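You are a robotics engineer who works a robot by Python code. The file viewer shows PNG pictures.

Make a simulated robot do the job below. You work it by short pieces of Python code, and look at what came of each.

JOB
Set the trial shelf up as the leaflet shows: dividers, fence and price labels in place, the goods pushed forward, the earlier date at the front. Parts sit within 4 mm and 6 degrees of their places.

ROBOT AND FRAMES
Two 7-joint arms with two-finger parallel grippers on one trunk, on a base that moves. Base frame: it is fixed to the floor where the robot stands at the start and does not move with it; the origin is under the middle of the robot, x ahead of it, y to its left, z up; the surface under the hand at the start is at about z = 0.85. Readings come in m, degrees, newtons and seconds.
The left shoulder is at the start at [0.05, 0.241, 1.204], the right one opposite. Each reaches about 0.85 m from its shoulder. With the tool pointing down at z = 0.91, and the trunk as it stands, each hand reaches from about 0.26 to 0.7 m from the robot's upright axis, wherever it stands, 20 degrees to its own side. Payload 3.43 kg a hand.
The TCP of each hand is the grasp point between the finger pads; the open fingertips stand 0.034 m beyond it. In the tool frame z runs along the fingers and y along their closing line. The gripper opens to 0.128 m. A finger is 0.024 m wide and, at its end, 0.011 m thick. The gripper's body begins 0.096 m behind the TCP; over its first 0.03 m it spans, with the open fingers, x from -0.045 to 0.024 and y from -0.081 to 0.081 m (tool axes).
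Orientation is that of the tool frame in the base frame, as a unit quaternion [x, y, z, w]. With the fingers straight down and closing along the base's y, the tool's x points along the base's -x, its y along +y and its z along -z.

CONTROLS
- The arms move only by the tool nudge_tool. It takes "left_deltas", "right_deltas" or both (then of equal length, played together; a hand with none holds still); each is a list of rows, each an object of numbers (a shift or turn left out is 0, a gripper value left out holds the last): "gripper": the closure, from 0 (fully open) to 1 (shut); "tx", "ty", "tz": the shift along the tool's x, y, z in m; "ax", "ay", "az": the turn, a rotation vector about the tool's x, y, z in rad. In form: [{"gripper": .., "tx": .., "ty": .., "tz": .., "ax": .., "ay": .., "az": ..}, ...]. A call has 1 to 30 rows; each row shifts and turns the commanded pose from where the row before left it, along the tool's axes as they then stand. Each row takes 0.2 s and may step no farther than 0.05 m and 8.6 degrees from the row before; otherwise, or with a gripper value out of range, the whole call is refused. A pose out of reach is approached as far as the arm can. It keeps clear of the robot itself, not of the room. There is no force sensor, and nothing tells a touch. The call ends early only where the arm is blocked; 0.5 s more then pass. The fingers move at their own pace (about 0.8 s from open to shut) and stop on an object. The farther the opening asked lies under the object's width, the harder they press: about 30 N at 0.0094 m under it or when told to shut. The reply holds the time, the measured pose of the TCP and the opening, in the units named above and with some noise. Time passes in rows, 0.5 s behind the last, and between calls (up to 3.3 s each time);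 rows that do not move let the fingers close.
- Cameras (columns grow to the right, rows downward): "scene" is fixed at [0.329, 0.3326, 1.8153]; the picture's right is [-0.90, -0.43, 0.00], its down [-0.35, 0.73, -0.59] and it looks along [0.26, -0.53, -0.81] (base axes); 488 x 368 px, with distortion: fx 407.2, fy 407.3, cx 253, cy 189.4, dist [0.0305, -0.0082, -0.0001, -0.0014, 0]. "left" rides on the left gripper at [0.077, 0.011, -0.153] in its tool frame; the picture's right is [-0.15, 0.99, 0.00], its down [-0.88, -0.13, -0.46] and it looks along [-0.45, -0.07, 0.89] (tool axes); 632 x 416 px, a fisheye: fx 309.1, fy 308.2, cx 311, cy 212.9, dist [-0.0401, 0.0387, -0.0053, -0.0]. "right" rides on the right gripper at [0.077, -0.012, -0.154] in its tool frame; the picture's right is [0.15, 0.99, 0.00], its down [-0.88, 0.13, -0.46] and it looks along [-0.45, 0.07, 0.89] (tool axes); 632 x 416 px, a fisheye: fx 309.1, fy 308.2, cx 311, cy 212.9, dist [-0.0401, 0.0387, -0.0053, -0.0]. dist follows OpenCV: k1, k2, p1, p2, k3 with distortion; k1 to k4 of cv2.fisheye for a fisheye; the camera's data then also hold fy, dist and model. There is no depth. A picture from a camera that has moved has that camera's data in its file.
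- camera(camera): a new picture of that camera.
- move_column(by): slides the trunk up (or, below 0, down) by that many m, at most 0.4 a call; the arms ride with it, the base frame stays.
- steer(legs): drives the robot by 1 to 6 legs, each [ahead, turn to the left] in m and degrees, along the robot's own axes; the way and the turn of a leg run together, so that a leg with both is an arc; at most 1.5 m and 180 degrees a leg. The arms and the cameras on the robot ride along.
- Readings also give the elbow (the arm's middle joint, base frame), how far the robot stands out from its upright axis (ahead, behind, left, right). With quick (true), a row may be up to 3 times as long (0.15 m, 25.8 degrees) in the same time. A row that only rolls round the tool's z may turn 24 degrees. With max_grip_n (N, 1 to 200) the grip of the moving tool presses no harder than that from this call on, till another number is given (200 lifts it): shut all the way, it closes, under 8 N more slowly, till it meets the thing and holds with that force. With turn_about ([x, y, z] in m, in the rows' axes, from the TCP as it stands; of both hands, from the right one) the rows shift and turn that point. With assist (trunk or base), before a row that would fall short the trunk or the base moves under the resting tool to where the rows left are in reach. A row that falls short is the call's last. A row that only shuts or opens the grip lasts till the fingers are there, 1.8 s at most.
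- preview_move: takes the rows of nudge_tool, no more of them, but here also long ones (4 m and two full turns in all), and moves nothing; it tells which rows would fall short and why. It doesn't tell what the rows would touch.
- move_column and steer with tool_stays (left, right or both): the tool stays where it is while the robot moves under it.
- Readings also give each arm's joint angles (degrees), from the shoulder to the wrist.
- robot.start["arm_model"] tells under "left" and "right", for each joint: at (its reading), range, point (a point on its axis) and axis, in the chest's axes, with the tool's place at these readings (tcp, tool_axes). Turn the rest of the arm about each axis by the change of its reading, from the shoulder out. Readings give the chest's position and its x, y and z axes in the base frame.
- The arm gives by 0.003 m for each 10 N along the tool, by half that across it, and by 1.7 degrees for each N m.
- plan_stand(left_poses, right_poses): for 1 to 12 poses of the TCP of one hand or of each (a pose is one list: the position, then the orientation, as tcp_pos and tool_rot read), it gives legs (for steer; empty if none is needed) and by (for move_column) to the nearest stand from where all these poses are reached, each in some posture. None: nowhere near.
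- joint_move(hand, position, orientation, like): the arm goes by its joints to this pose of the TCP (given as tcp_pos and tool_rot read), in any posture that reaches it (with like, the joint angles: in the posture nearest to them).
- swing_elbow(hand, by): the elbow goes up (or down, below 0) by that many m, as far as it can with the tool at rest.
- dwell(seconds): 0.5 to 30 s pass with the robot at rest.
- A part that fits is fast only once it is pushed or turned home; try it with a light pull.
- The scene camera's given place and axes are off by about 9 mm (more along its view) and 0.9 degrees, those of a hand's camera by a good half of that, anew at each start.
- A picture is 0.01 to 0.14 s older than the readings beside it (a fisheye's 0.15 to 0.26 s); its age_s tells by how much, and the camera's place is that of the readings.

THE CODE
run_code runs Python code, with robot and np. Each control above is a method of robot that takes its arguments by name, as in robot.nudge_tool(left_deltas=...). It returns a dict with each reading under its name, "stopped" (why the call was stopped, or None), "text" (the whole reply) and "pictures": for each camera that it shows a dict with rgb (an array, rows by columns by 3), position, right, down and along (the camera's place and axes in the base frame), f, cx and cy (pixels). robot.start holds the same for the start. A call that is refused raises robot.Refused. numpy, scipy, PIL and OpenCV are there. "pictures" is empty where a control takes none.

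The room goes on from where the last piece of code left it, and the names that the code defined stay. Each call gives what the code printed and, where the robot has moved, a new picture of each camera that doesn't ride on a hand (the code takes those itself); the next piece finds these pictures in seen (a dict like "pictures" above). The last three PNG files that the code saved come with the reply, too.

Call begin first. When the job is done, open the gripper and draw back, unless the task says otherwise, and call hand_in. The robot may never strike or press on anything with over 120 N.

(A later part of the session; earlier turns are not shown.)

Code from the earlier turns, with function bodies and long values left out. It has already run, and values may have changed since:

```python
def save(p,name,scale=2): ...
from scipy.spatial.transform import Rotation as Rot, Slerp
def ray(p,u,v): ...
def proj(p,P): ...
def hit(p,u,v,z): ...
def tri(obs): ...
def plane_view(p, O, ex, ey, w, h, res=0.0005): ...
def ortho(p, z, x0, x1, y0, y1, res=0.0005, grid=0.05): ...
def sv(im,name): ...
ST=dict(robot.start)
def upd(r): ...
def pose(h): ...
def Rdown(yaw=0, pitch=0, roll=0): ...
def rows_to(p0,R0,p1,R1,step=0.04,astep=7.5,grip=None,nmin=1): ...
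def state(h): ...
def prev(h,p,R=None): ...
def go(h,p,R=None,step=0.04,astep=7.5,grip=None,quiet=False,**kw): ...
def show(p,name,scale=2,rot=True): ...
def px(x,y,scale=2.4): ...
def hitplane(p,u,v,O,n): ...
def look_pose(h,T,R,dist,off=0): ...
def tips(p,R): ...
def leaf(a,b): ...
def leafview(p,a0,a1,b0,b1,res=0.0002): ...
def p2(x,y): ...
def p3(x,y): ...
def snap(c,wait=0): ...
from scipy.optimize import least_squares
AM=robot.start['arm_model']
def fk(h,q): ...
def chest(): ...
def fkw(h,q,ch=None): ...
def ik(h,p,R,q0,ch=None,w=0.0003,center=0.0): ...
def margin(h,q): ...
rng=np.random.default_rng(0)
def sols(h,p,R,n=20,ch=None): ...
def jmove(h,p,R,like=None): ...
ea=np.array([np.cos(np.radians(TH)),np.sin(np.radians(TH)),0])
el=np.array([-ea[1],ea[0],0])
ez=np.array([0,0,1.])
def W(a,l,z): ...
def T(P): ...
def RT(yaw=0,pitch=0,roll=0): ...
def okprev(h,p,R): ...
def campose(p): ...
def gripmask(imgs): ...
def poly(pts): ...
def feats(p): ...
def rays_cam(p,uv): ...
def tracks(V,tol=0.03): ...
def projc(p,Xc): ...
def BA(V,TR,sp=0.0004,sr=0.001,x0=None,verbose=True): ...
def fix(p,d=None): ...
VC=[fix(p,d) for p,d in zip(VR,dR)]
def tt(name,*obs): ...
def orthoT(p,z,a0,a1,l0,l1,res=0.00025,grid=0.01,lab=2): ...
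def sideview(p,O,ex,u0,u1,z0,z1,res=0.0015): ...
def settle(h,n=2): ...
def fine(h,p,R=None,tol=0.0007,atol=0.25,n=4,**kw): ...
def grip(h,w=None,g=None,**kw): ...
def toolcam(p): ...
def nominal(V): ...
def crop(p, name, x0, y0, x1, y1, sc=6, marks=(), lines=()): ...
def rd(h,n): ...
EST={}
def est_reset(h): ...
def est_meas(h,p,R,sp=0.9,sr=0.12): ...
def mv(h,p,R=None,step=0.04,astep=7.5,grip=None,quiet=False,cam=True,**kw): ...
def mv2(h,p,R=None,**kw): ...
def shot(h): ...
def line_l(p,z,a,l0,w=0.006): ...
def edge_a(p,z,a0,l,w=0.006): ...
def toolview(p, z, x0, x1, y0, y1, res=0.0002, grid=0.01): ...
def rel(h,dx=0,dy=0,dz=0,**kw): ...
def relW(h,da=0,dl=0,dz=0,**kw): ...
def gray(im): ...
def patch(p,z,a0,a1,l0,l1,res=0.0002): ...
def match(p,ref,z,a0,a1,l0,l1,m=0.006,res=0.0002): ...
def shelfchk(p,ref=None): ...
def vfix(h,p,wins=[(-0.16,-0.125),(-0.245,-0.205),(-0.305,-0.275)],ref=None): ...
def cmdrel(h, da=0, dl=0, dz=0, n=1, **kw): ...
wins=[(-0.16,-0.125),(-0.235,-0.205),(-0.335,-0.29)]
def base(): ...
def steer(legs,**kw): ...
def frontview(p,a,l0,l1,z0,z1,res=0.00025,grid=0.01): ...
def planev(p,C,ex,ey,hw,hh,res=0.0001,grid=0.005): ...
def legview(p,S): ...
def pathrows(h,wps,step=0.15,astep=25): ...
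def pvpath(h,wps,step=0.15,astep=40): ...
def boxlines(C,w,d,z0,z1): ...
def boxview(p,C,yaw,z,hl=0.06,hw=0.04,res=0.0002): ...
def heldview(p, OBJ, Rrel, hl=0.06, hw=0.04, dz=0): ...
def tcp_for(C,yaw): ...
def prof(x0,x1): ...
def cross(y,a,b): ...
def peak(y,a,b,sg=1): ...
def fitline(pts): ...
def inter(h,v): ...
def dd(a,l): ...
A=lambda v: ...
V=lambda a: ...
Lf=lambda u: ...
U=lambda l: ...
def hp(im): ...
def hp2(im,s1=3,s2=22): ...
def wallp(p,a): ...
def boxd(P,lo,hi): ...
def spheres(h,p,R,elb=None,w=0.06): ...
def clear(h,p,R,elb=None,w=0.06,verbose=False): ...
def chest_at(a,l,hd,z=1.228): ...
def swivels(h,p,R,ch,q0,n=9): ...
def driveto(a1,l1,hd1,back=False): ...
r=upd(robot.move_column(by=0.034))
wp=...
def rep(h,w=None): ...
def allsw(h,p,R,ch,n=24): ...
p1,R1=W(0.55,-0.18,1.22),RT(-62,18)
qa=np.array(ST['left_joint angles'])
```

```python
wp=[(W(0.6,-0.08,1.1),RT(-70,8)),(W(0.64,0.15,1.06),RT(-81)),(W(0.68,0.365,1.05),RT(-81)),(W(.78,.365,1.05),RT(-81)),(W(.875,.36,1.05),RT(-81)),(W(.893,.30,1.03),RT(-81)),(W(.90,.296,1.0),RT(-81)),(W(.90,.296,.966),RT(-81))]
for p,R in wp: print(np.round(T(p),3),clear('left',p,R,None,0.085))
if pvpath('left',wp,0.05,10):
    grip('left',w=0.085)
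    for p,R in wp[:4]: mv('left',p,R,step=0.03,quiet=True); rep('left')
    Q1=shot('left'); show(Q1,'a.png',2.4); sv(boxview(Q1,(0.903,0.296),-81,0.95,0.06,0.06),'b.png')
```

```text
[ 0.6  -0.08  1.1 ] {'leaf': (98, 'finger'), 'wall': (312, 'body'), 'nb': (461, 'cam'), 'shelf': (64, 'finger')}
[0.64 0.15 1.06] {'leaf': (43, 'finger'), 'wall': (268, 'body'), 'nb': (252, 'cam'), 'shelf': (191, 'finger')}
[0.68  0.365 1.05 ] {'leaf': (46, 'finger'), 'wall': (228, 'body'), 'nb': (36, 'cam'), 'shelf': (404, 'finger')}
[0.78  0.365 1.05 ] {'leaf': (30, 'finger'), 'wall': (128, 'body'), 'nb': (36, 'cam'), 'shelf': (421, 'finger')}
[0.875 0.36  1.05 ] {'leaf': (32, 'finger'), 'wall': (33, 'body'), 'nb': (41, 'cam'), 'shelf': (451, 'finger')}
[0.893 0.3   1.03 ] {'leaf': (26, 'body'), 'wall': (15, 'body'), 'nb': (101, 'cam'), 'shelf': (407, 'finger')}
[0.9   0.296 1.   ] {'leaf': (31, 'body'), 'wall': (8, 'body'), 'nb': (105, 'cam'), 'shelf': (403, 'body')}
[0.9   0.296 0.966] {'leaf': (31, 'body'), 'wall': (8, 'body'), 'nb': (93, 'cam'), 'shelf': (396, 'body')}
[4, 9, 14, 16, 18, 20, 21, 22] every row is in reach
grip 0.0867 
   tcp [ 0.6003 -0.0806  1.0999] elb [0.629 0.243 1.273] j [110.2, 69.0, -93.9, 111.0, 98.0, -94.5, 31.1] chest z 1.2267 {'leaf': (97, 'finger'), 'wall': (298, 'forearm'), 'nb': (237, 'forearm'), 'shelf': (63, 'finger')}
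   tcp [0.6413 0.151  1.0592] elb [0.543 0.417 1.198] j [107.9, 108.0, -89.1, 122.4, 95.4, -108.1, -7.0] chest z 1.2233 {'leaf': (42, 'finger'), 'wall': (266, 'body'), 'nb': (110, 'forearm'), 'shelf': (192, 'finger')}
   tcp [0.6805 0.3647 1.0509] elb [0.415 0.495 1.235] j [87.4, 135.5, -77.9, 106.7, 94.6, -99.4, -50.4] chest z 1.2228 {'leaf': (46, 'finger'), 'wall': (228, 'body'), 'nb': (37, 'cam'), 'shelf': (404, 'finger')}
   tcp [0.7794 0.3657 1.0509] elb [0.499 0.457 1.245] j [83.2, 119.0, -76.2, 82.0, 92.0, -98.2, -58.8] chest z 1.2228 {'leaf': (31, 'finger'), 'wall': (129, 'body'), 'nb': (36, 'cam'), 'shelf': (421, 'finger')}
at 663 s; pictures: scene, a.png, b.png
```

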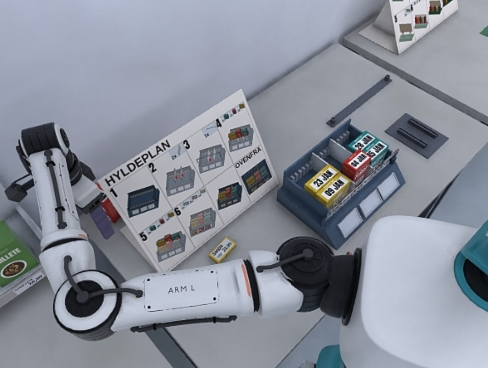

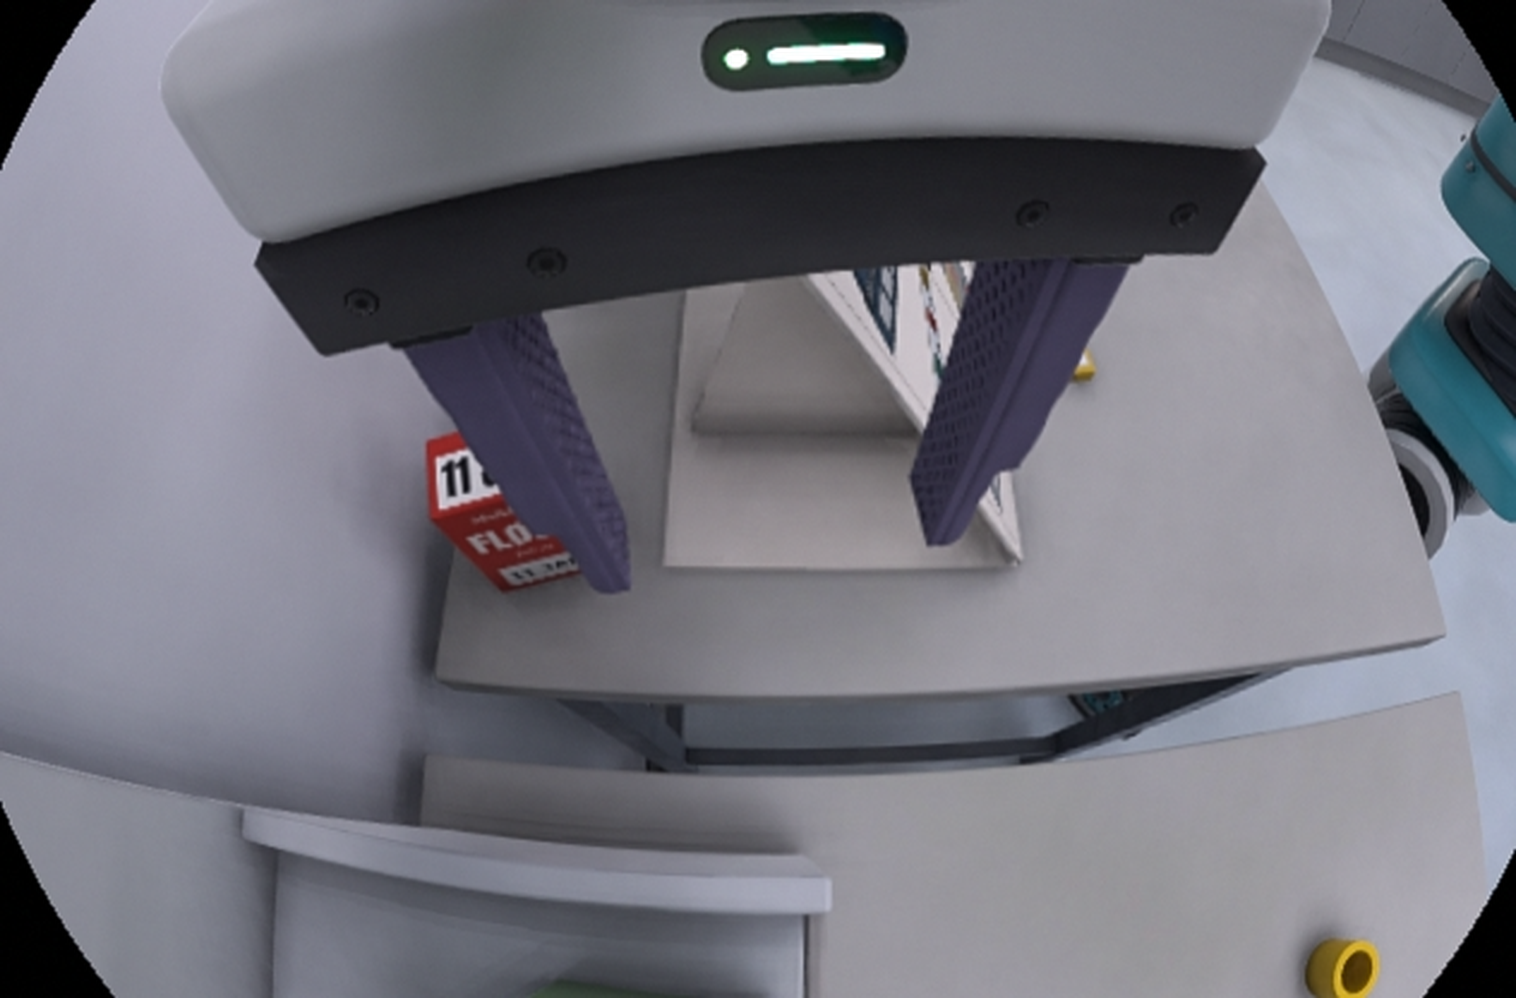

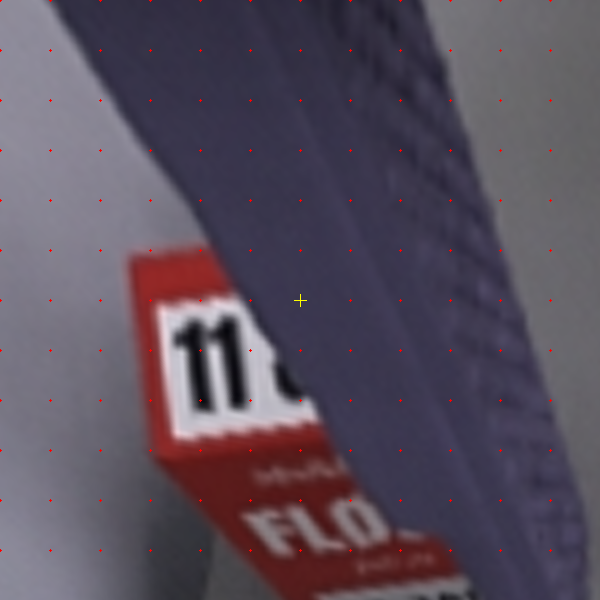

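```python
mv('left',W(.865,.358,1.05),RT(-81),step=0.015,quiet=True); rep('left')
mv2('left',W(.885,.32,1.04),RT(-77),step=0.012); rep('left')
Q2=shot('left'); show(Q2,'a.png',2.4); sv(boxview(Q2,(0.903,0.307),-75,0.95,0.06,0.06),'b.png')
```

```text
tcp [0.8649 0.3587 1.0491] elb [0.571 0.39  1.239] j [79.4, 100.6, -69.1, 51.9, 85.3, -99.2, -71.0] chest z 1.2228 {'leaf': (26, 'finger'), 'wall': (43, 'body'), 'nb': (42, 'cam'), 'shelf': (446, 'finger')}
left est [0.8849 0.3206 1.04  ] err [-0.1  0.6 -0. ] [0.01 0.1  0.04] read [ 0.4  1.2 -0.9] w 0.085
   tcp [0.8849 0.3206 1.04  ] elb [0.592 0.36  1.232] j [78.7, 93.4, -66.8, 46.5, 82.3, -99.3, -65.5] chest z 1.2228 {'leaf': (25, 'finger'), 'wall': (22, 'body'), 'nb': (81, 'cam'), 'shelf': (418, 'finger')}
at 668 s; pictures: scene, a.png, b.png
```

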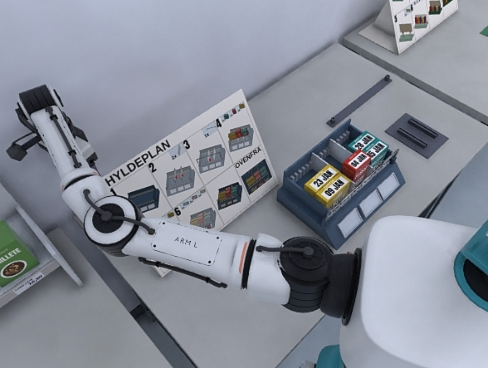

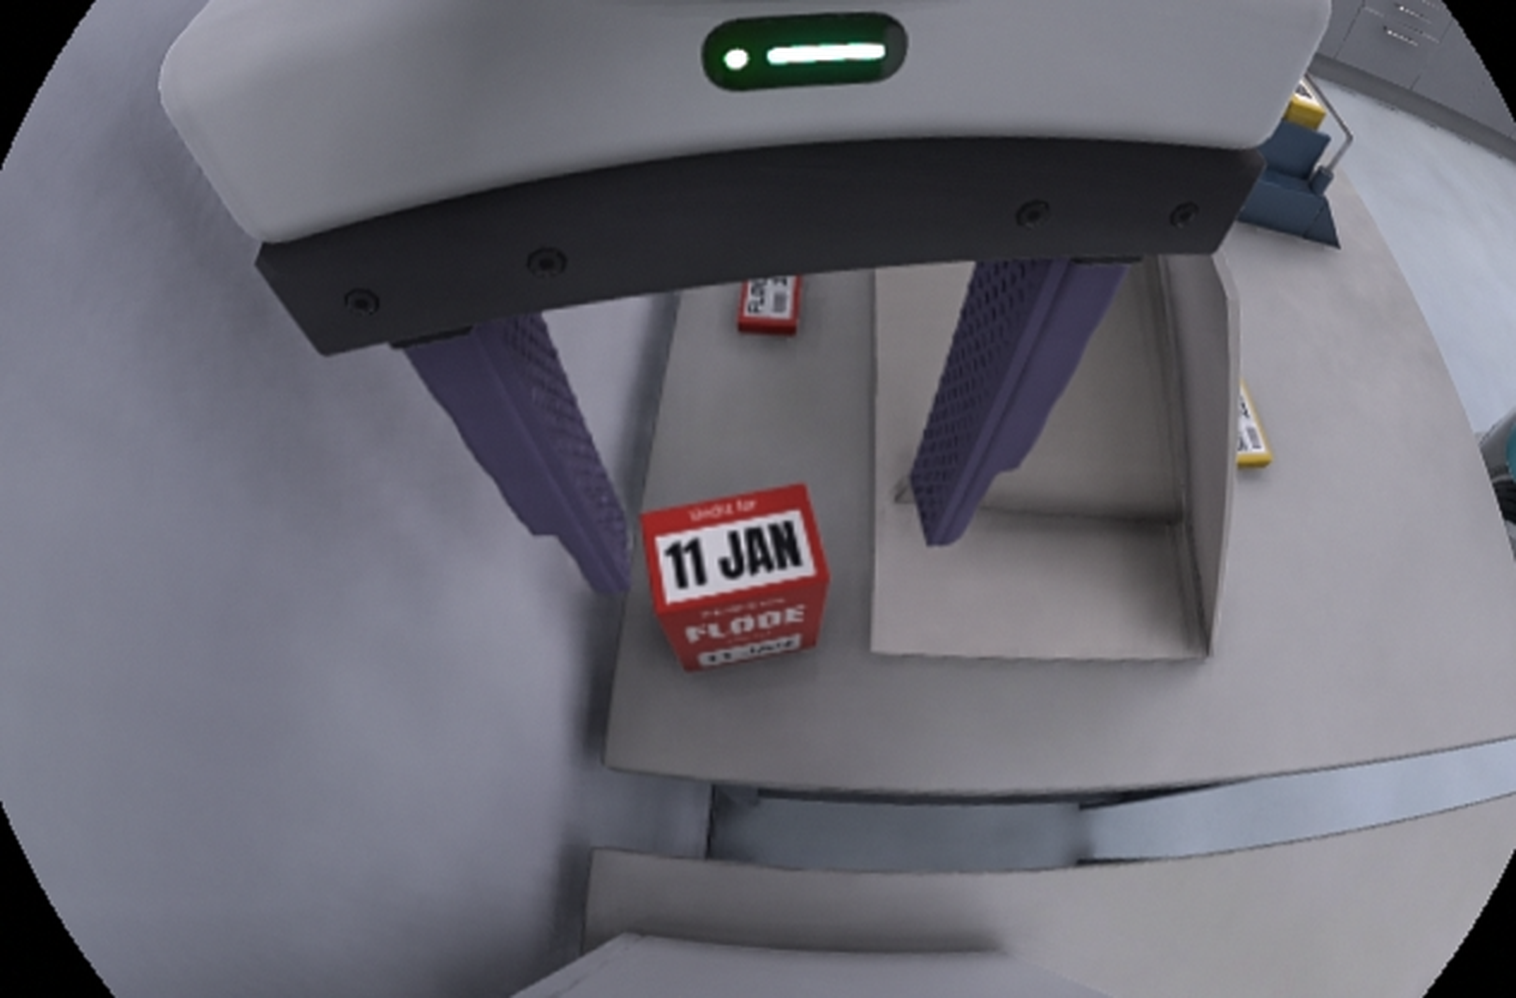

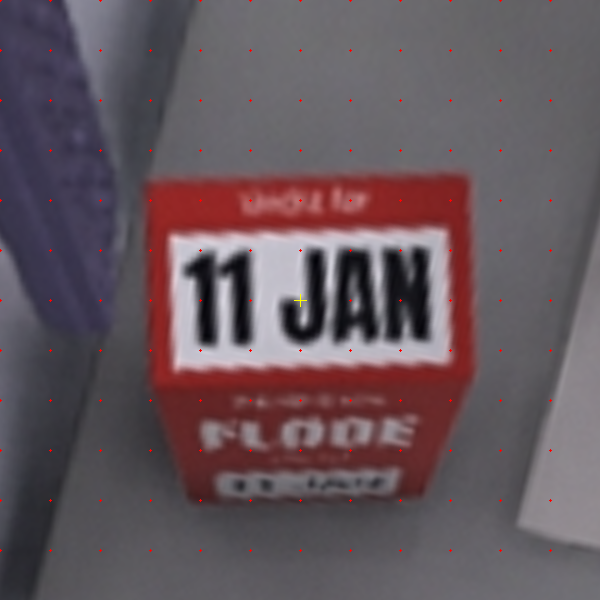

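```python
grip('left',w=0.078)
Cb=W(0.9015,0.3026,0.95); Rg=RT(-73.4)
mv('left',W(0.897,0.305,1.015),Rg,step=0.01,quiet=True); rep('left')
mv2('left',Cb+ez*0.045,Rg,step=0.008); rep('left'); Q3=shot('left')
sv(toolview(Q3,0.045,-0.05,0.05,-0.05,0.05),'a.png')
```

```text
grip 0.0793 
   tcp [0.8974 0.3046 1.0149] elb [0.6   0.345 1.226] j [76.3, 90.3, -69.0, 43.6, 84.7, -94.9, -61.4] chest z 1.2228 {'leaf': (28, 'body'), 'wall': (10, 'body'), 'nb': (98, 'cam'), 'shelf': (408, 'body')}
left est [0.901  0.3024 0.9949] err [-0.5 -0.2 -0.1] [-0.05  0.04 -0.05] read [-1.  -0.7  0.1] w 0.0772
   tcp [0.901  0.3024 0.9949] elb [0.603 0.341 1.224] j [73.8, 89.1, -70.8, 41.1, 87.8, -91.8, -62.8] chest z 1.2228 {'leaf': (31, 'body'), 'wall': (6, 'body'), 'nb': (100, 'cam'), 'shelf': (404, 'body')}
at 673 s; pictures: scene, a.png
```

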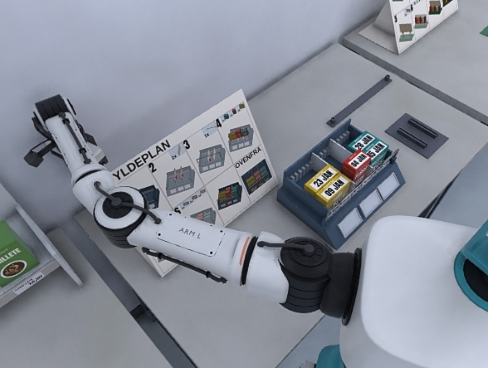

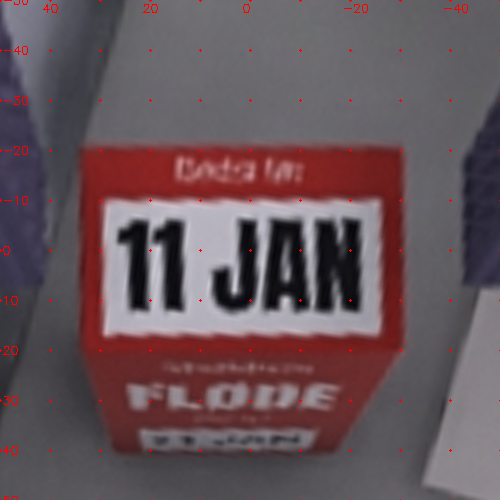

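```python
rel('left',dy=0.001,quiet=True)
p=EST['left'][0].copy(); p[2]=0.962; mv('left',p,Rg,step=0.008); rep('left')
grip('left',g=1,max_grip_n=15); Q4=shot('left')
relW('left',dz=0.015,step=0.005,quiet=True)
wp=[(W(.89,.31,1.01),Rg),(W(.872,.368,1.05),RT(-85)),(W(.78,.372,1.05),RT(-88)),(W(.62,.372,1.05),RT(-88))]
for p,R in wp: print(np.round(T(p),3),clear('left',p,R,None,0.066))
if pvpath('left',wp,0.03,10):
    for p,R in wp: mv('left',p,R,step=0.012,astep=4,quiet=True); rep('left')
Q5=shot('left')
sv(np.hstack([toolview(K,0.012,-0.05,0.06,-0.05,0.05) for K in (Q4,Q5)]),'a.png')
```

```text
left est [0.9014 0.3022 0.9624] err [ 0.  -0.3  0.4] [-0.1   0.06 -0.09] read [-1.  -0.4  1.8] w 0.0772
   tcp [0.9014 0.3022 0.9624] elb [0.602 0.338 1.218] j [68.6, 88.7, -74.2, 40.7, 94.1, -86.0, -62.9] chest z 1.2228 {'leaf': (32, 'body'), 'wall': (6, 'body'), 'nb': (87, 'cam'), 'shelf': (398, 'forearm')}
grip 0.0655 
[0.89 0.31 1.01] {'leaf': (23, 'body'), 'wall': (17, 'body'), 'nb': (92, 'cam'), 'shelf': (407, 'body')}
[0.872 0.368 1.05 ] {'leaf': (37, 'body'), 'wall': (37, 'body'), 'nb': (33, 'cam'), 'shelf': (465, 'finger')}
[0.78  0.372 1.05 ] {'leaf': (32, 'body'), 'wall': (130, 'body'), 'nb': (30, 'cam'), 'shelf': (436, 'body')}
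[0.62  0.372 1.05 ] {'leaf': (79, 'finger'), 'wall': (290, 'body'), 'nb': (36, 'cam'), 'shelf': (411, 'body')}
[2, 5, 9, 15] every row is in reach
   tcp [0.8905 0.3099 1.0093] elb [0.594 0.355 1.228] j [72.6, 92.6, -68.9, 46.1, 88.1, -93.2, -61.1] chest z 1.2228 {'leaf': (24, 'body'), 'wall': (16, 'body'), 'nb': (92, 'cam'), 'shelf': (408, 'body')}
   tcp [0.8714 0.3676 1.0495] elb [0.575 0.384 1.239] j [74.3, 99.2, -63.6, 48.0, 84.0, -99.7, -77.2] chest z 1.2198 {'leaf': (36, 'body'), 'wall': (38, 'body'), 'nb': (35, 'cam'), 'shelf': (451, 'forearm')}
   tcp [0.7795 0.371  1.0503] elb [0.495 0.459 1.26 ] j [77.5, 120.2, -75.8, 81.0, 96.0, -94.4, -67.5] chest z 1.2272 {'leaf': (32, 'body'), 'wall': (130, 'body'), 'nb': (30, 'cam'), 'shelf': (435, 'finger')}
   tcp [0.6206 0.3724 1.0507] elb [0.357 0.51  1.247] j [87.1, 146.6, -79.0, 118.3, 96.7, -97.4, -56.6] chest z 1.2312 {'leaf': (80, 'finger'), 'wall': (289, 'body'), 'nb': (36, 'cam'), 'shelf': (411, 'body')}
at 689 s; pictures: scene, a.png
```

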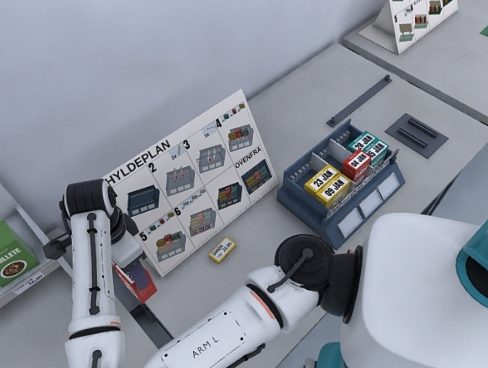

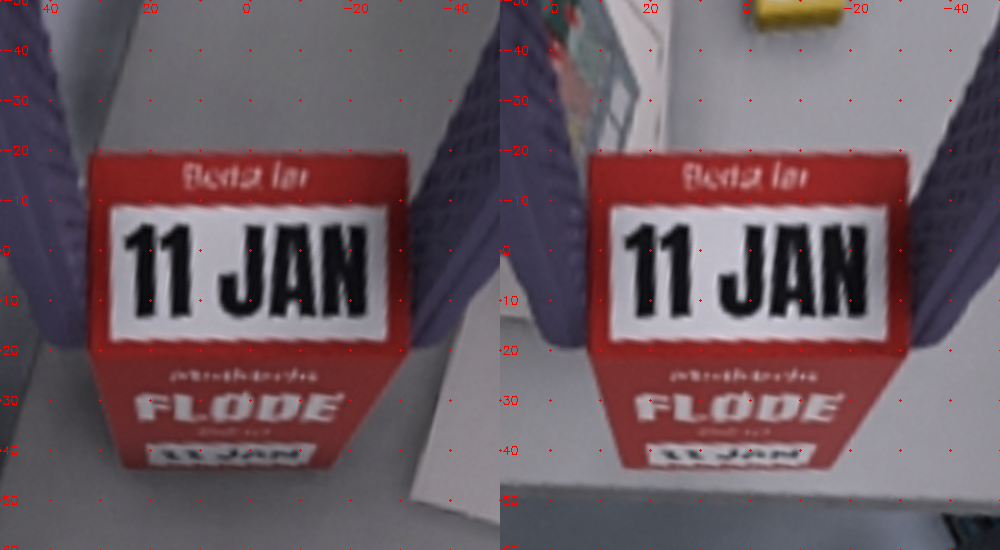

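```python
wp=[(W(.63,.2,1.07),RT(-75)),(W(.6,0.0,1.13),RT(-40)),(W(.55,-.2,1.13),RT(0)),(W(.54,-.2262,1.13),RT(0))]
if pvpath('left',wp+[(W(.533,-.2262,1.01),RT(0))],0.05,10):
    for p,R in wp: mv('left',p,R,step=0.02,astep=5,quiet=True); rep('left')
    mv2('left',W(.545,-.2262,1.085),RT(0),step=0.01); Q6=shot('left'); rep('left')
    show(Q6,'a.png',2.4)
    sv(np.vstack([orthoT(Q6,1.0,0.455,0.53,-0.30,-0.15,0.00015),orthoT(Q6,0.962,0.455,0.56,-0.30,-0.15,0.00015)]),'b.png')
```

```text
[4, 9, 14, 15, 18] every row is in reach
   tcp [0.628  0.1995 1.0715] elb [0.49  0.461 1.264] j [80.3, 120.8, -68.2, 126.2, 101.9, -97.6, -9.1] chest z 1.2316 {'leaf': (67, 'finger'), 'wall': (279, 'body'), 'nb': (131, 'forearm'), 'shelf': (239, 'finger')}
   tcp [ 0.6003 -0.0006  1.1321] elb [0.628 0.27  1.232] j [86.7, 74.7, -59.2, 113.8, 100.7, -115.5, 60.1] chest z 1.232 {'leaf': (128, 'finger'), 'wall': (299, 'forearm'), 'nb': (209, 'forearm'), 'shelf': (99, 'finger')}
   tcp [ 0.5508 -0.1998  1.1273] elb [0.609 0.085 1.284] j [101.4, 39.8, -83.2, 84.8, 97.6, -104.6, 105.4] chest z 1.2325 {'leaf': (198, 'finger'), 'wall': (318, 'forearm'), 'nb': (397, 'forearm'), 'shelf': (92, 'finger')}
   tcp [ 0.5406 -0.2256  1.1299] elb [0.596 0.059 1.289] j [101.4, 34.6, -83.2, 79.4, 97.1, -104.7, 105.2] chest z 1.2325 {'leaf': (211, 'forearm'), 'wall': (331, 'forearm'), 'nb': (424, 'forearm'), 'shelf': (95, 'finger')}
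left est [ 0.5449 -0.2258  1.0848] err [-0.1  0.4 -0.2] [ 0.04 -0.01 -0.  ] read [-0.3  1.1 -0.7] w 0.0655
   tcp [ 0.5449 -0.2258  1.0848] elb [0.602 0.063 1.263] j [96.8, 36.1, -84.2, 81.6, 94.1, -100.5, 105.0] chest z 1.2325 {'leaf': (191, 'forearm'), 'wall': (325, 'forearm'), 'nb': (415, 'forearm'), 'shelf': (50, 'finger')}
at 703 s; pictures: scene, a.png, b.png
```

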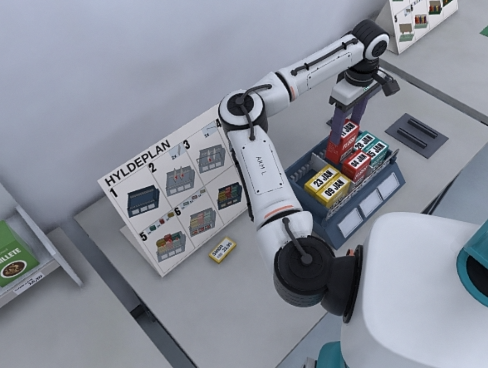

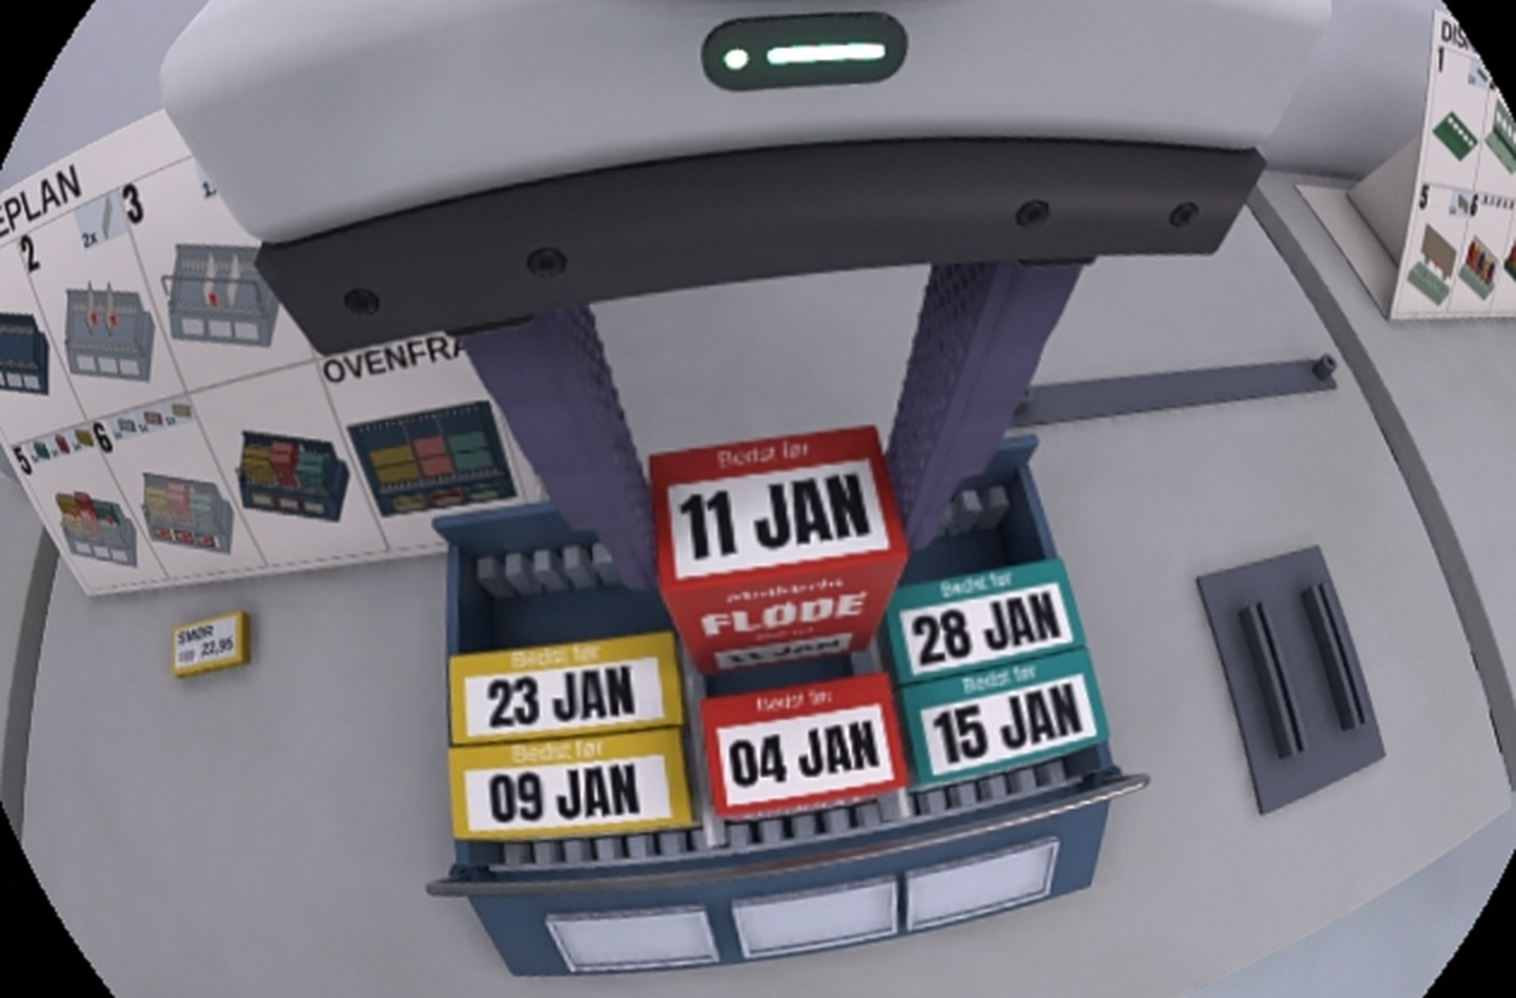

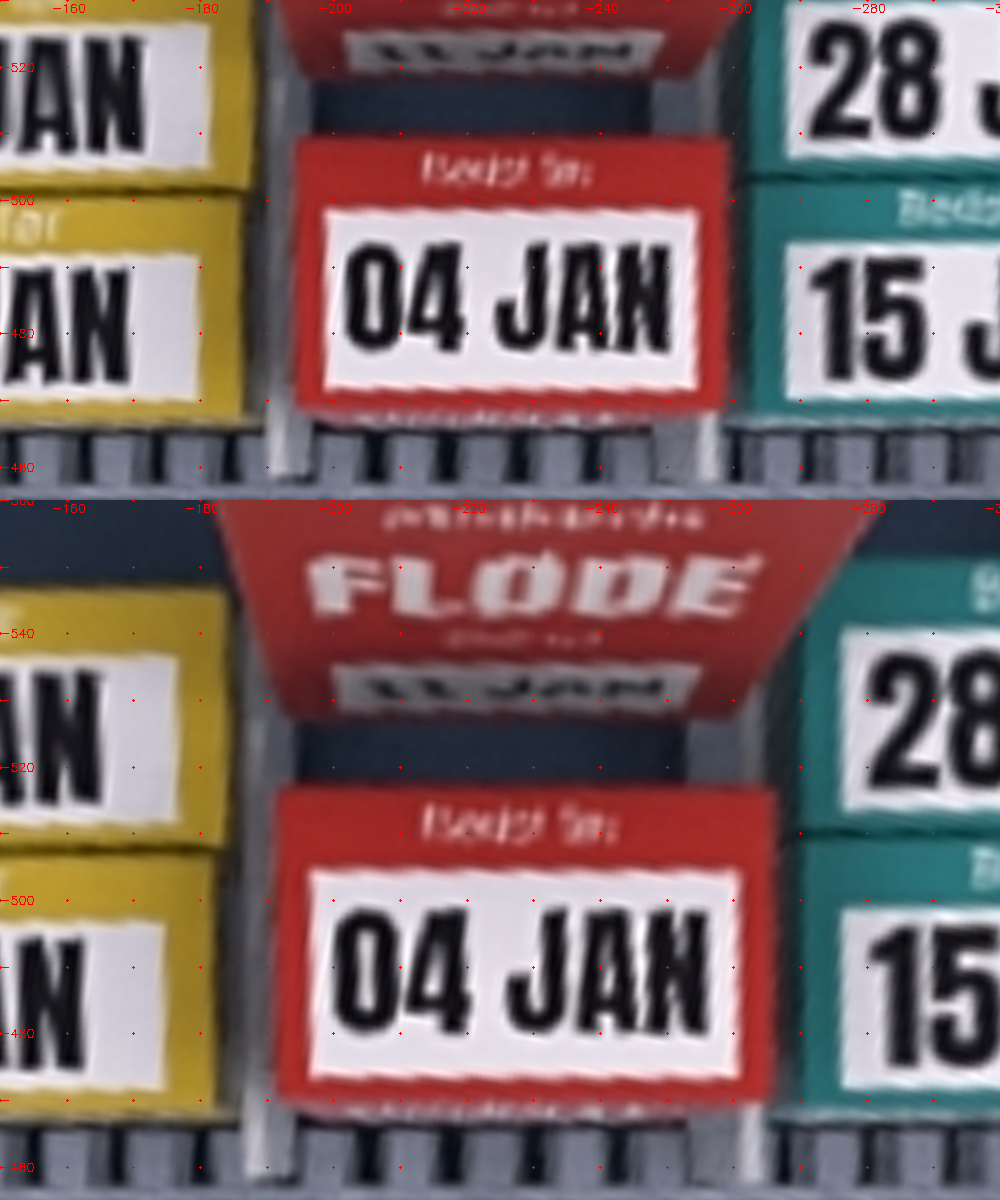

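```python
mv('left',W(.541,-.226,1.06),RT(0),step=0.006)
mv('left',W(.539,-.226,1.0165),RT(0),step=0.007); Q7=shot('left')
mv('left',W(.5335,-.226,1.0155),RT(0),step=0.002); Q8=shot('left')
sv(np.hstack([orthoT(K,1.0,0.455,0.57,-0.275,-0.175,0.00015) for K in (Q7,Q8)]),'b.png')
```

```text
left est [ 0.5411 -0.2262  1.0603] err [ 0.1 -0.2  0.3] [0.05 0.   0.03] read [-0.4 -0.9 -0.4] w 0.0655
left est [ 0.5392 -0.2257  1.0159] err [ 0.2  0.3 -0.6] [ 0.09 -0.01  0.03] read [ 0.8  0.2 -1.5] w 0.0655
left est [ 0.5335 -0.2263  1.0155] err [ 0.  -0.3  0. ] [0.06 0.   0.04] read [ 0.  -0.9  0.5] w 0.0655
at 709 s; pictures: scene, b.png
```

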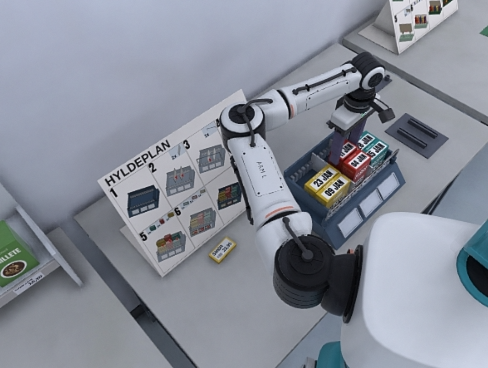

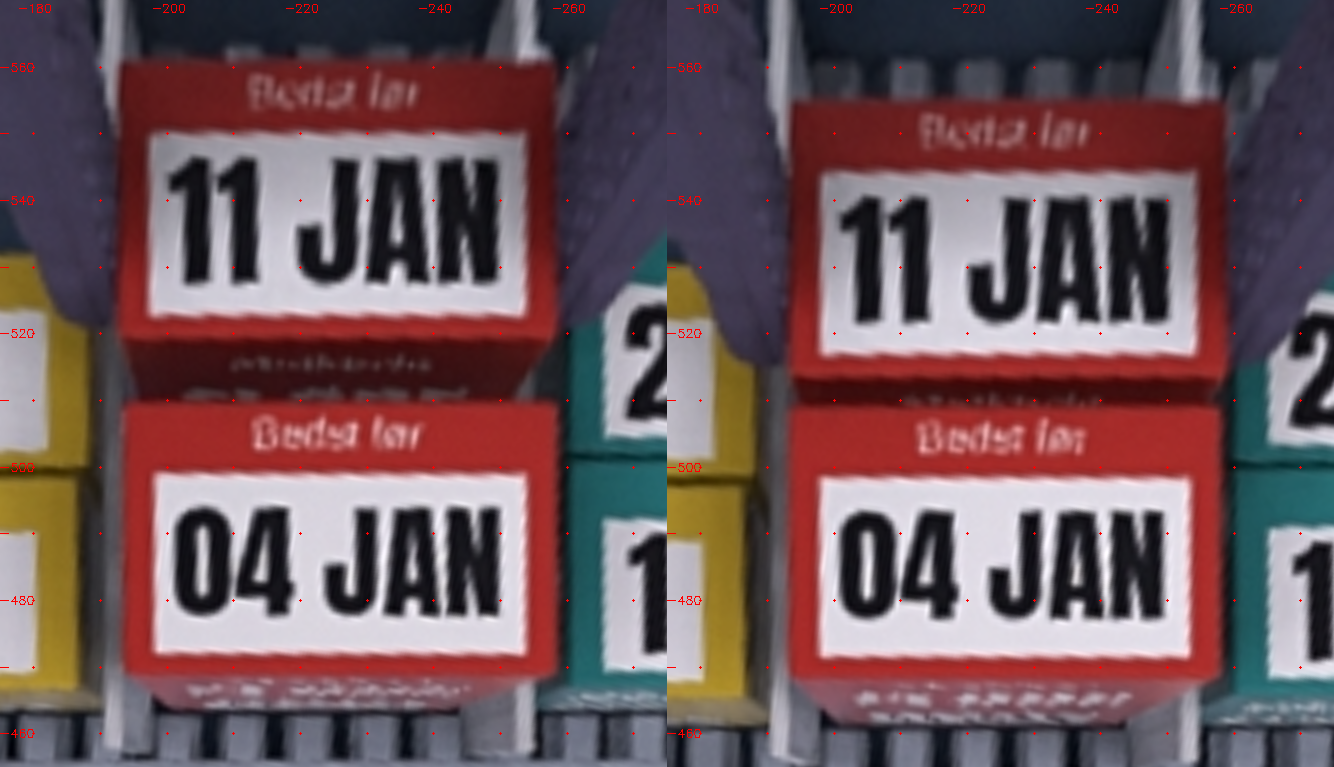

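```python
cmdrel('left',da=-0.0014,dz=-0.002,n=2); cmdrel('left',dz=-0.003,n=2)
grip('left',w=0.076)
relW('left',dz=0.035,step=0.007,quiet=True); relW('left',dz=0.04,step=0.02,quiet=True)
grip('left',g=0)
mv2('left',W(0.585,-0.232,1.09),RT()); H3=shot('left'); show(H3,'a.png',2.4)
print([match(H3,VC[9],0.913,0.452,0.462,*w) for w in wins])
sv(np.vstack([orthoT(H3,z,0.455,0.565,-0.385,-0.055) for z in (0.9685,1.0,0.9725)]),'b.png')
```

```text
cmd [ 0.5321 -0.2263  1.0135] tcp [-0.2  0.2  0.3] cam [-0.5 -0.4  0.5] fk [-1.9  0.3 -0. ] rot [ 0.2 -0.  -0. ] w 0.0655
cmd [ 0.5321 -0.2263  1.0105] tcp [-1.2 -0.2  1.4] cam [0.3 0.8 3.2] fk [ 0.7 -0.2  2. ] rot [-0.1 -0.1 -0. ] w 0.0655
grip 0.0758 
grip 0.1282 
left est [ 0.5848 -0.2322  1.0903] err [-0.2 -0.2  0.3] [ 0.   -0.    0.02] read [-0.6 -1.   0.1] w 0.1282
[array([0.  , 1.2 , 0.96]), array([-0.2,  1.4,  0.7]), array([-0.2 ,  1.8 ,  0.95])]
at 718 s; pictures: scene, a.png, b.png
```

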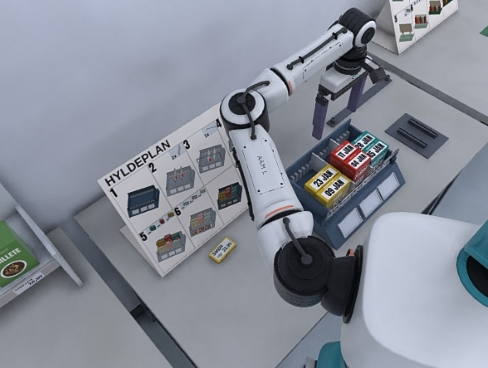

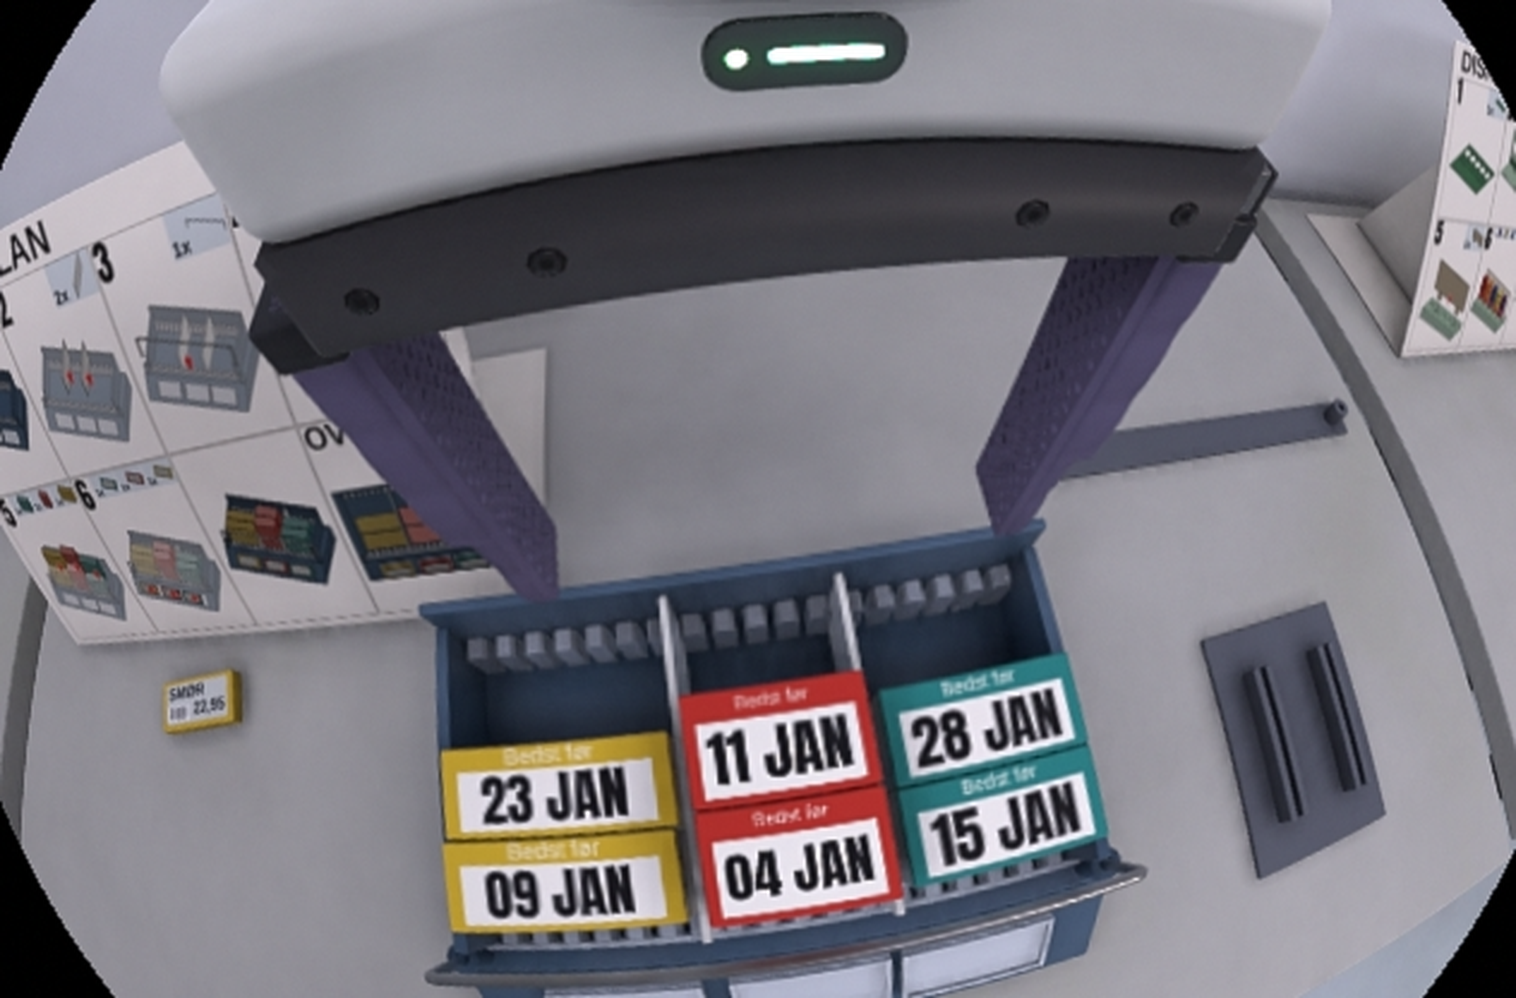

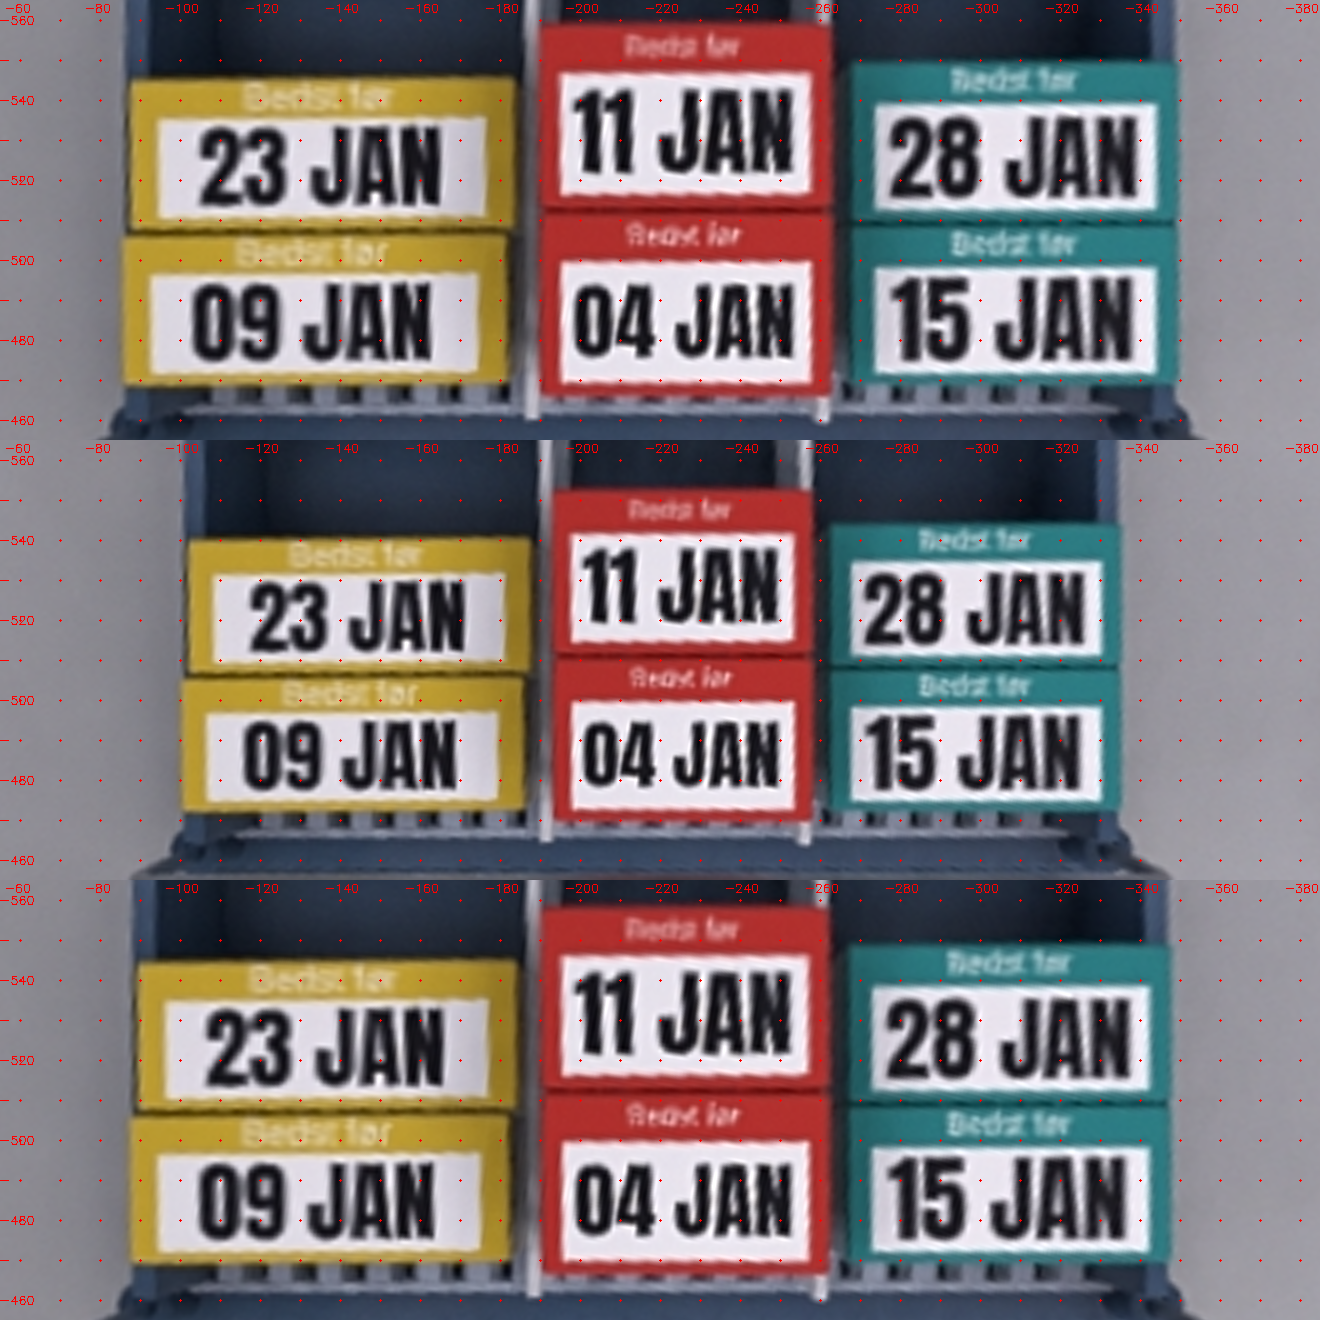

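```python
RS=Rot.from_rotvec(el*np.radians(-45)); nS=RS.apply(ez); uS=RS.apply(ea); print(T(nS),T(uS))
RL=RS*RT(-90)
PC=lambda l,h=0,u=0: W(0.4168,l,0.8756)+h*nS+u*uS
wp=[(W(0.5,-0.15,1.08),RT(-45)),(W(0.4,-0.14,1.05),Rot.from_rotvec(el*np.radians(-20))*RT(-90)),(PC(-0.136,0.11),RL),(PC(-0.136,0.07),RL),(PC(-0.226,0.07),RL),(PC(-0.309,0.07),RL),(PC(-0.309,0.035),RL)]
PV=[]
if pvpath('left',wp,0.05,10):
    for i,(p,R) in enumerate(wp[:-1]):
        (mv2 if i>=3 else mv)('left',p,R,step=0.03); print(ST['left_joint angles'],T(np.array(ST['left_elbow'])))
        if i>=3: PV.append(shot('left'))
    show(PV[0],'a.png',2.4); show(PV[2],'b.png',2.4)
```

```text
[-0.7071  0.      0.7071] [0.7071 0.     0.7071]
[5, 10, 13, 14, 16, 18, 19] every row is in reach
left est [ 0.5    -0.149   1.0793] err [ 0.   1.  -0.7] [-0.34  0.24 -0.18] read [-1.2  1.4 -0.4] w 0.1282
[96.3, 47.4, -82.6, 106.3, 97.4, -99.8, 73.4] [0.6212 0.1221 1.2582]
left est [ 0.3994 -0.1394  1.0509] err [-0.6  0.6  0.9] [ 0.26  0.09 -0.  ] read [-0.9  0.6  1.4] w 0.1282
[105.7, 25.8, -97.7, 119.3, 92.4, -99.9, 60.3] [0.568  0.0237 1.3037]
left est [ 0.34   -0.1356  0.954 ] err [0.9 0.4 0.6] [-0.07 -0.23  0.03] read [1.7 0.4 0. ] w 0.1282
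[101.7, -9.4, -118.9, 109.4, 87.3, -102.3, 85.0] [ 0.4221 -0.0893  1.279 ]
left est [ 0.3675 -0.1358  0.9257] err [0.2 0.2 0.6] [0.08 0.1  0.04] read [ 0.7 -0.6  2.8] w 0.1277
[99.5, -6.1, -123.6, 109.8, 82.4, -98.8, 83.9] [ 0.4383 -0.086   1.2686]
left est [ 0.3659 -0.2264  0.9262] err [-1.4 -0.4  1.1] [ 0.26  0.57 -0.05] read [-2.3 -1.2  2. ] w 0.127
[97.2, -11.3, -123.2, 87.6, 81.3, -96.6, 67.2] [ 0.4135 -0.0943  1.2615]
left est [ 0.3719 -0.3113  0.9265] err [ 4.6 -2.3  1.4] [-1.46 -0.26  0.3 ] read [ 3.7 -3.1  0.9] w 0.1258
[87.6, -15.9, -115.5, 62.8, 68.8, -101.1, 50.3] [ 0.3876 -0.0995  1.2046]
at 733 s; pictures: scene, a.png, b.png
```

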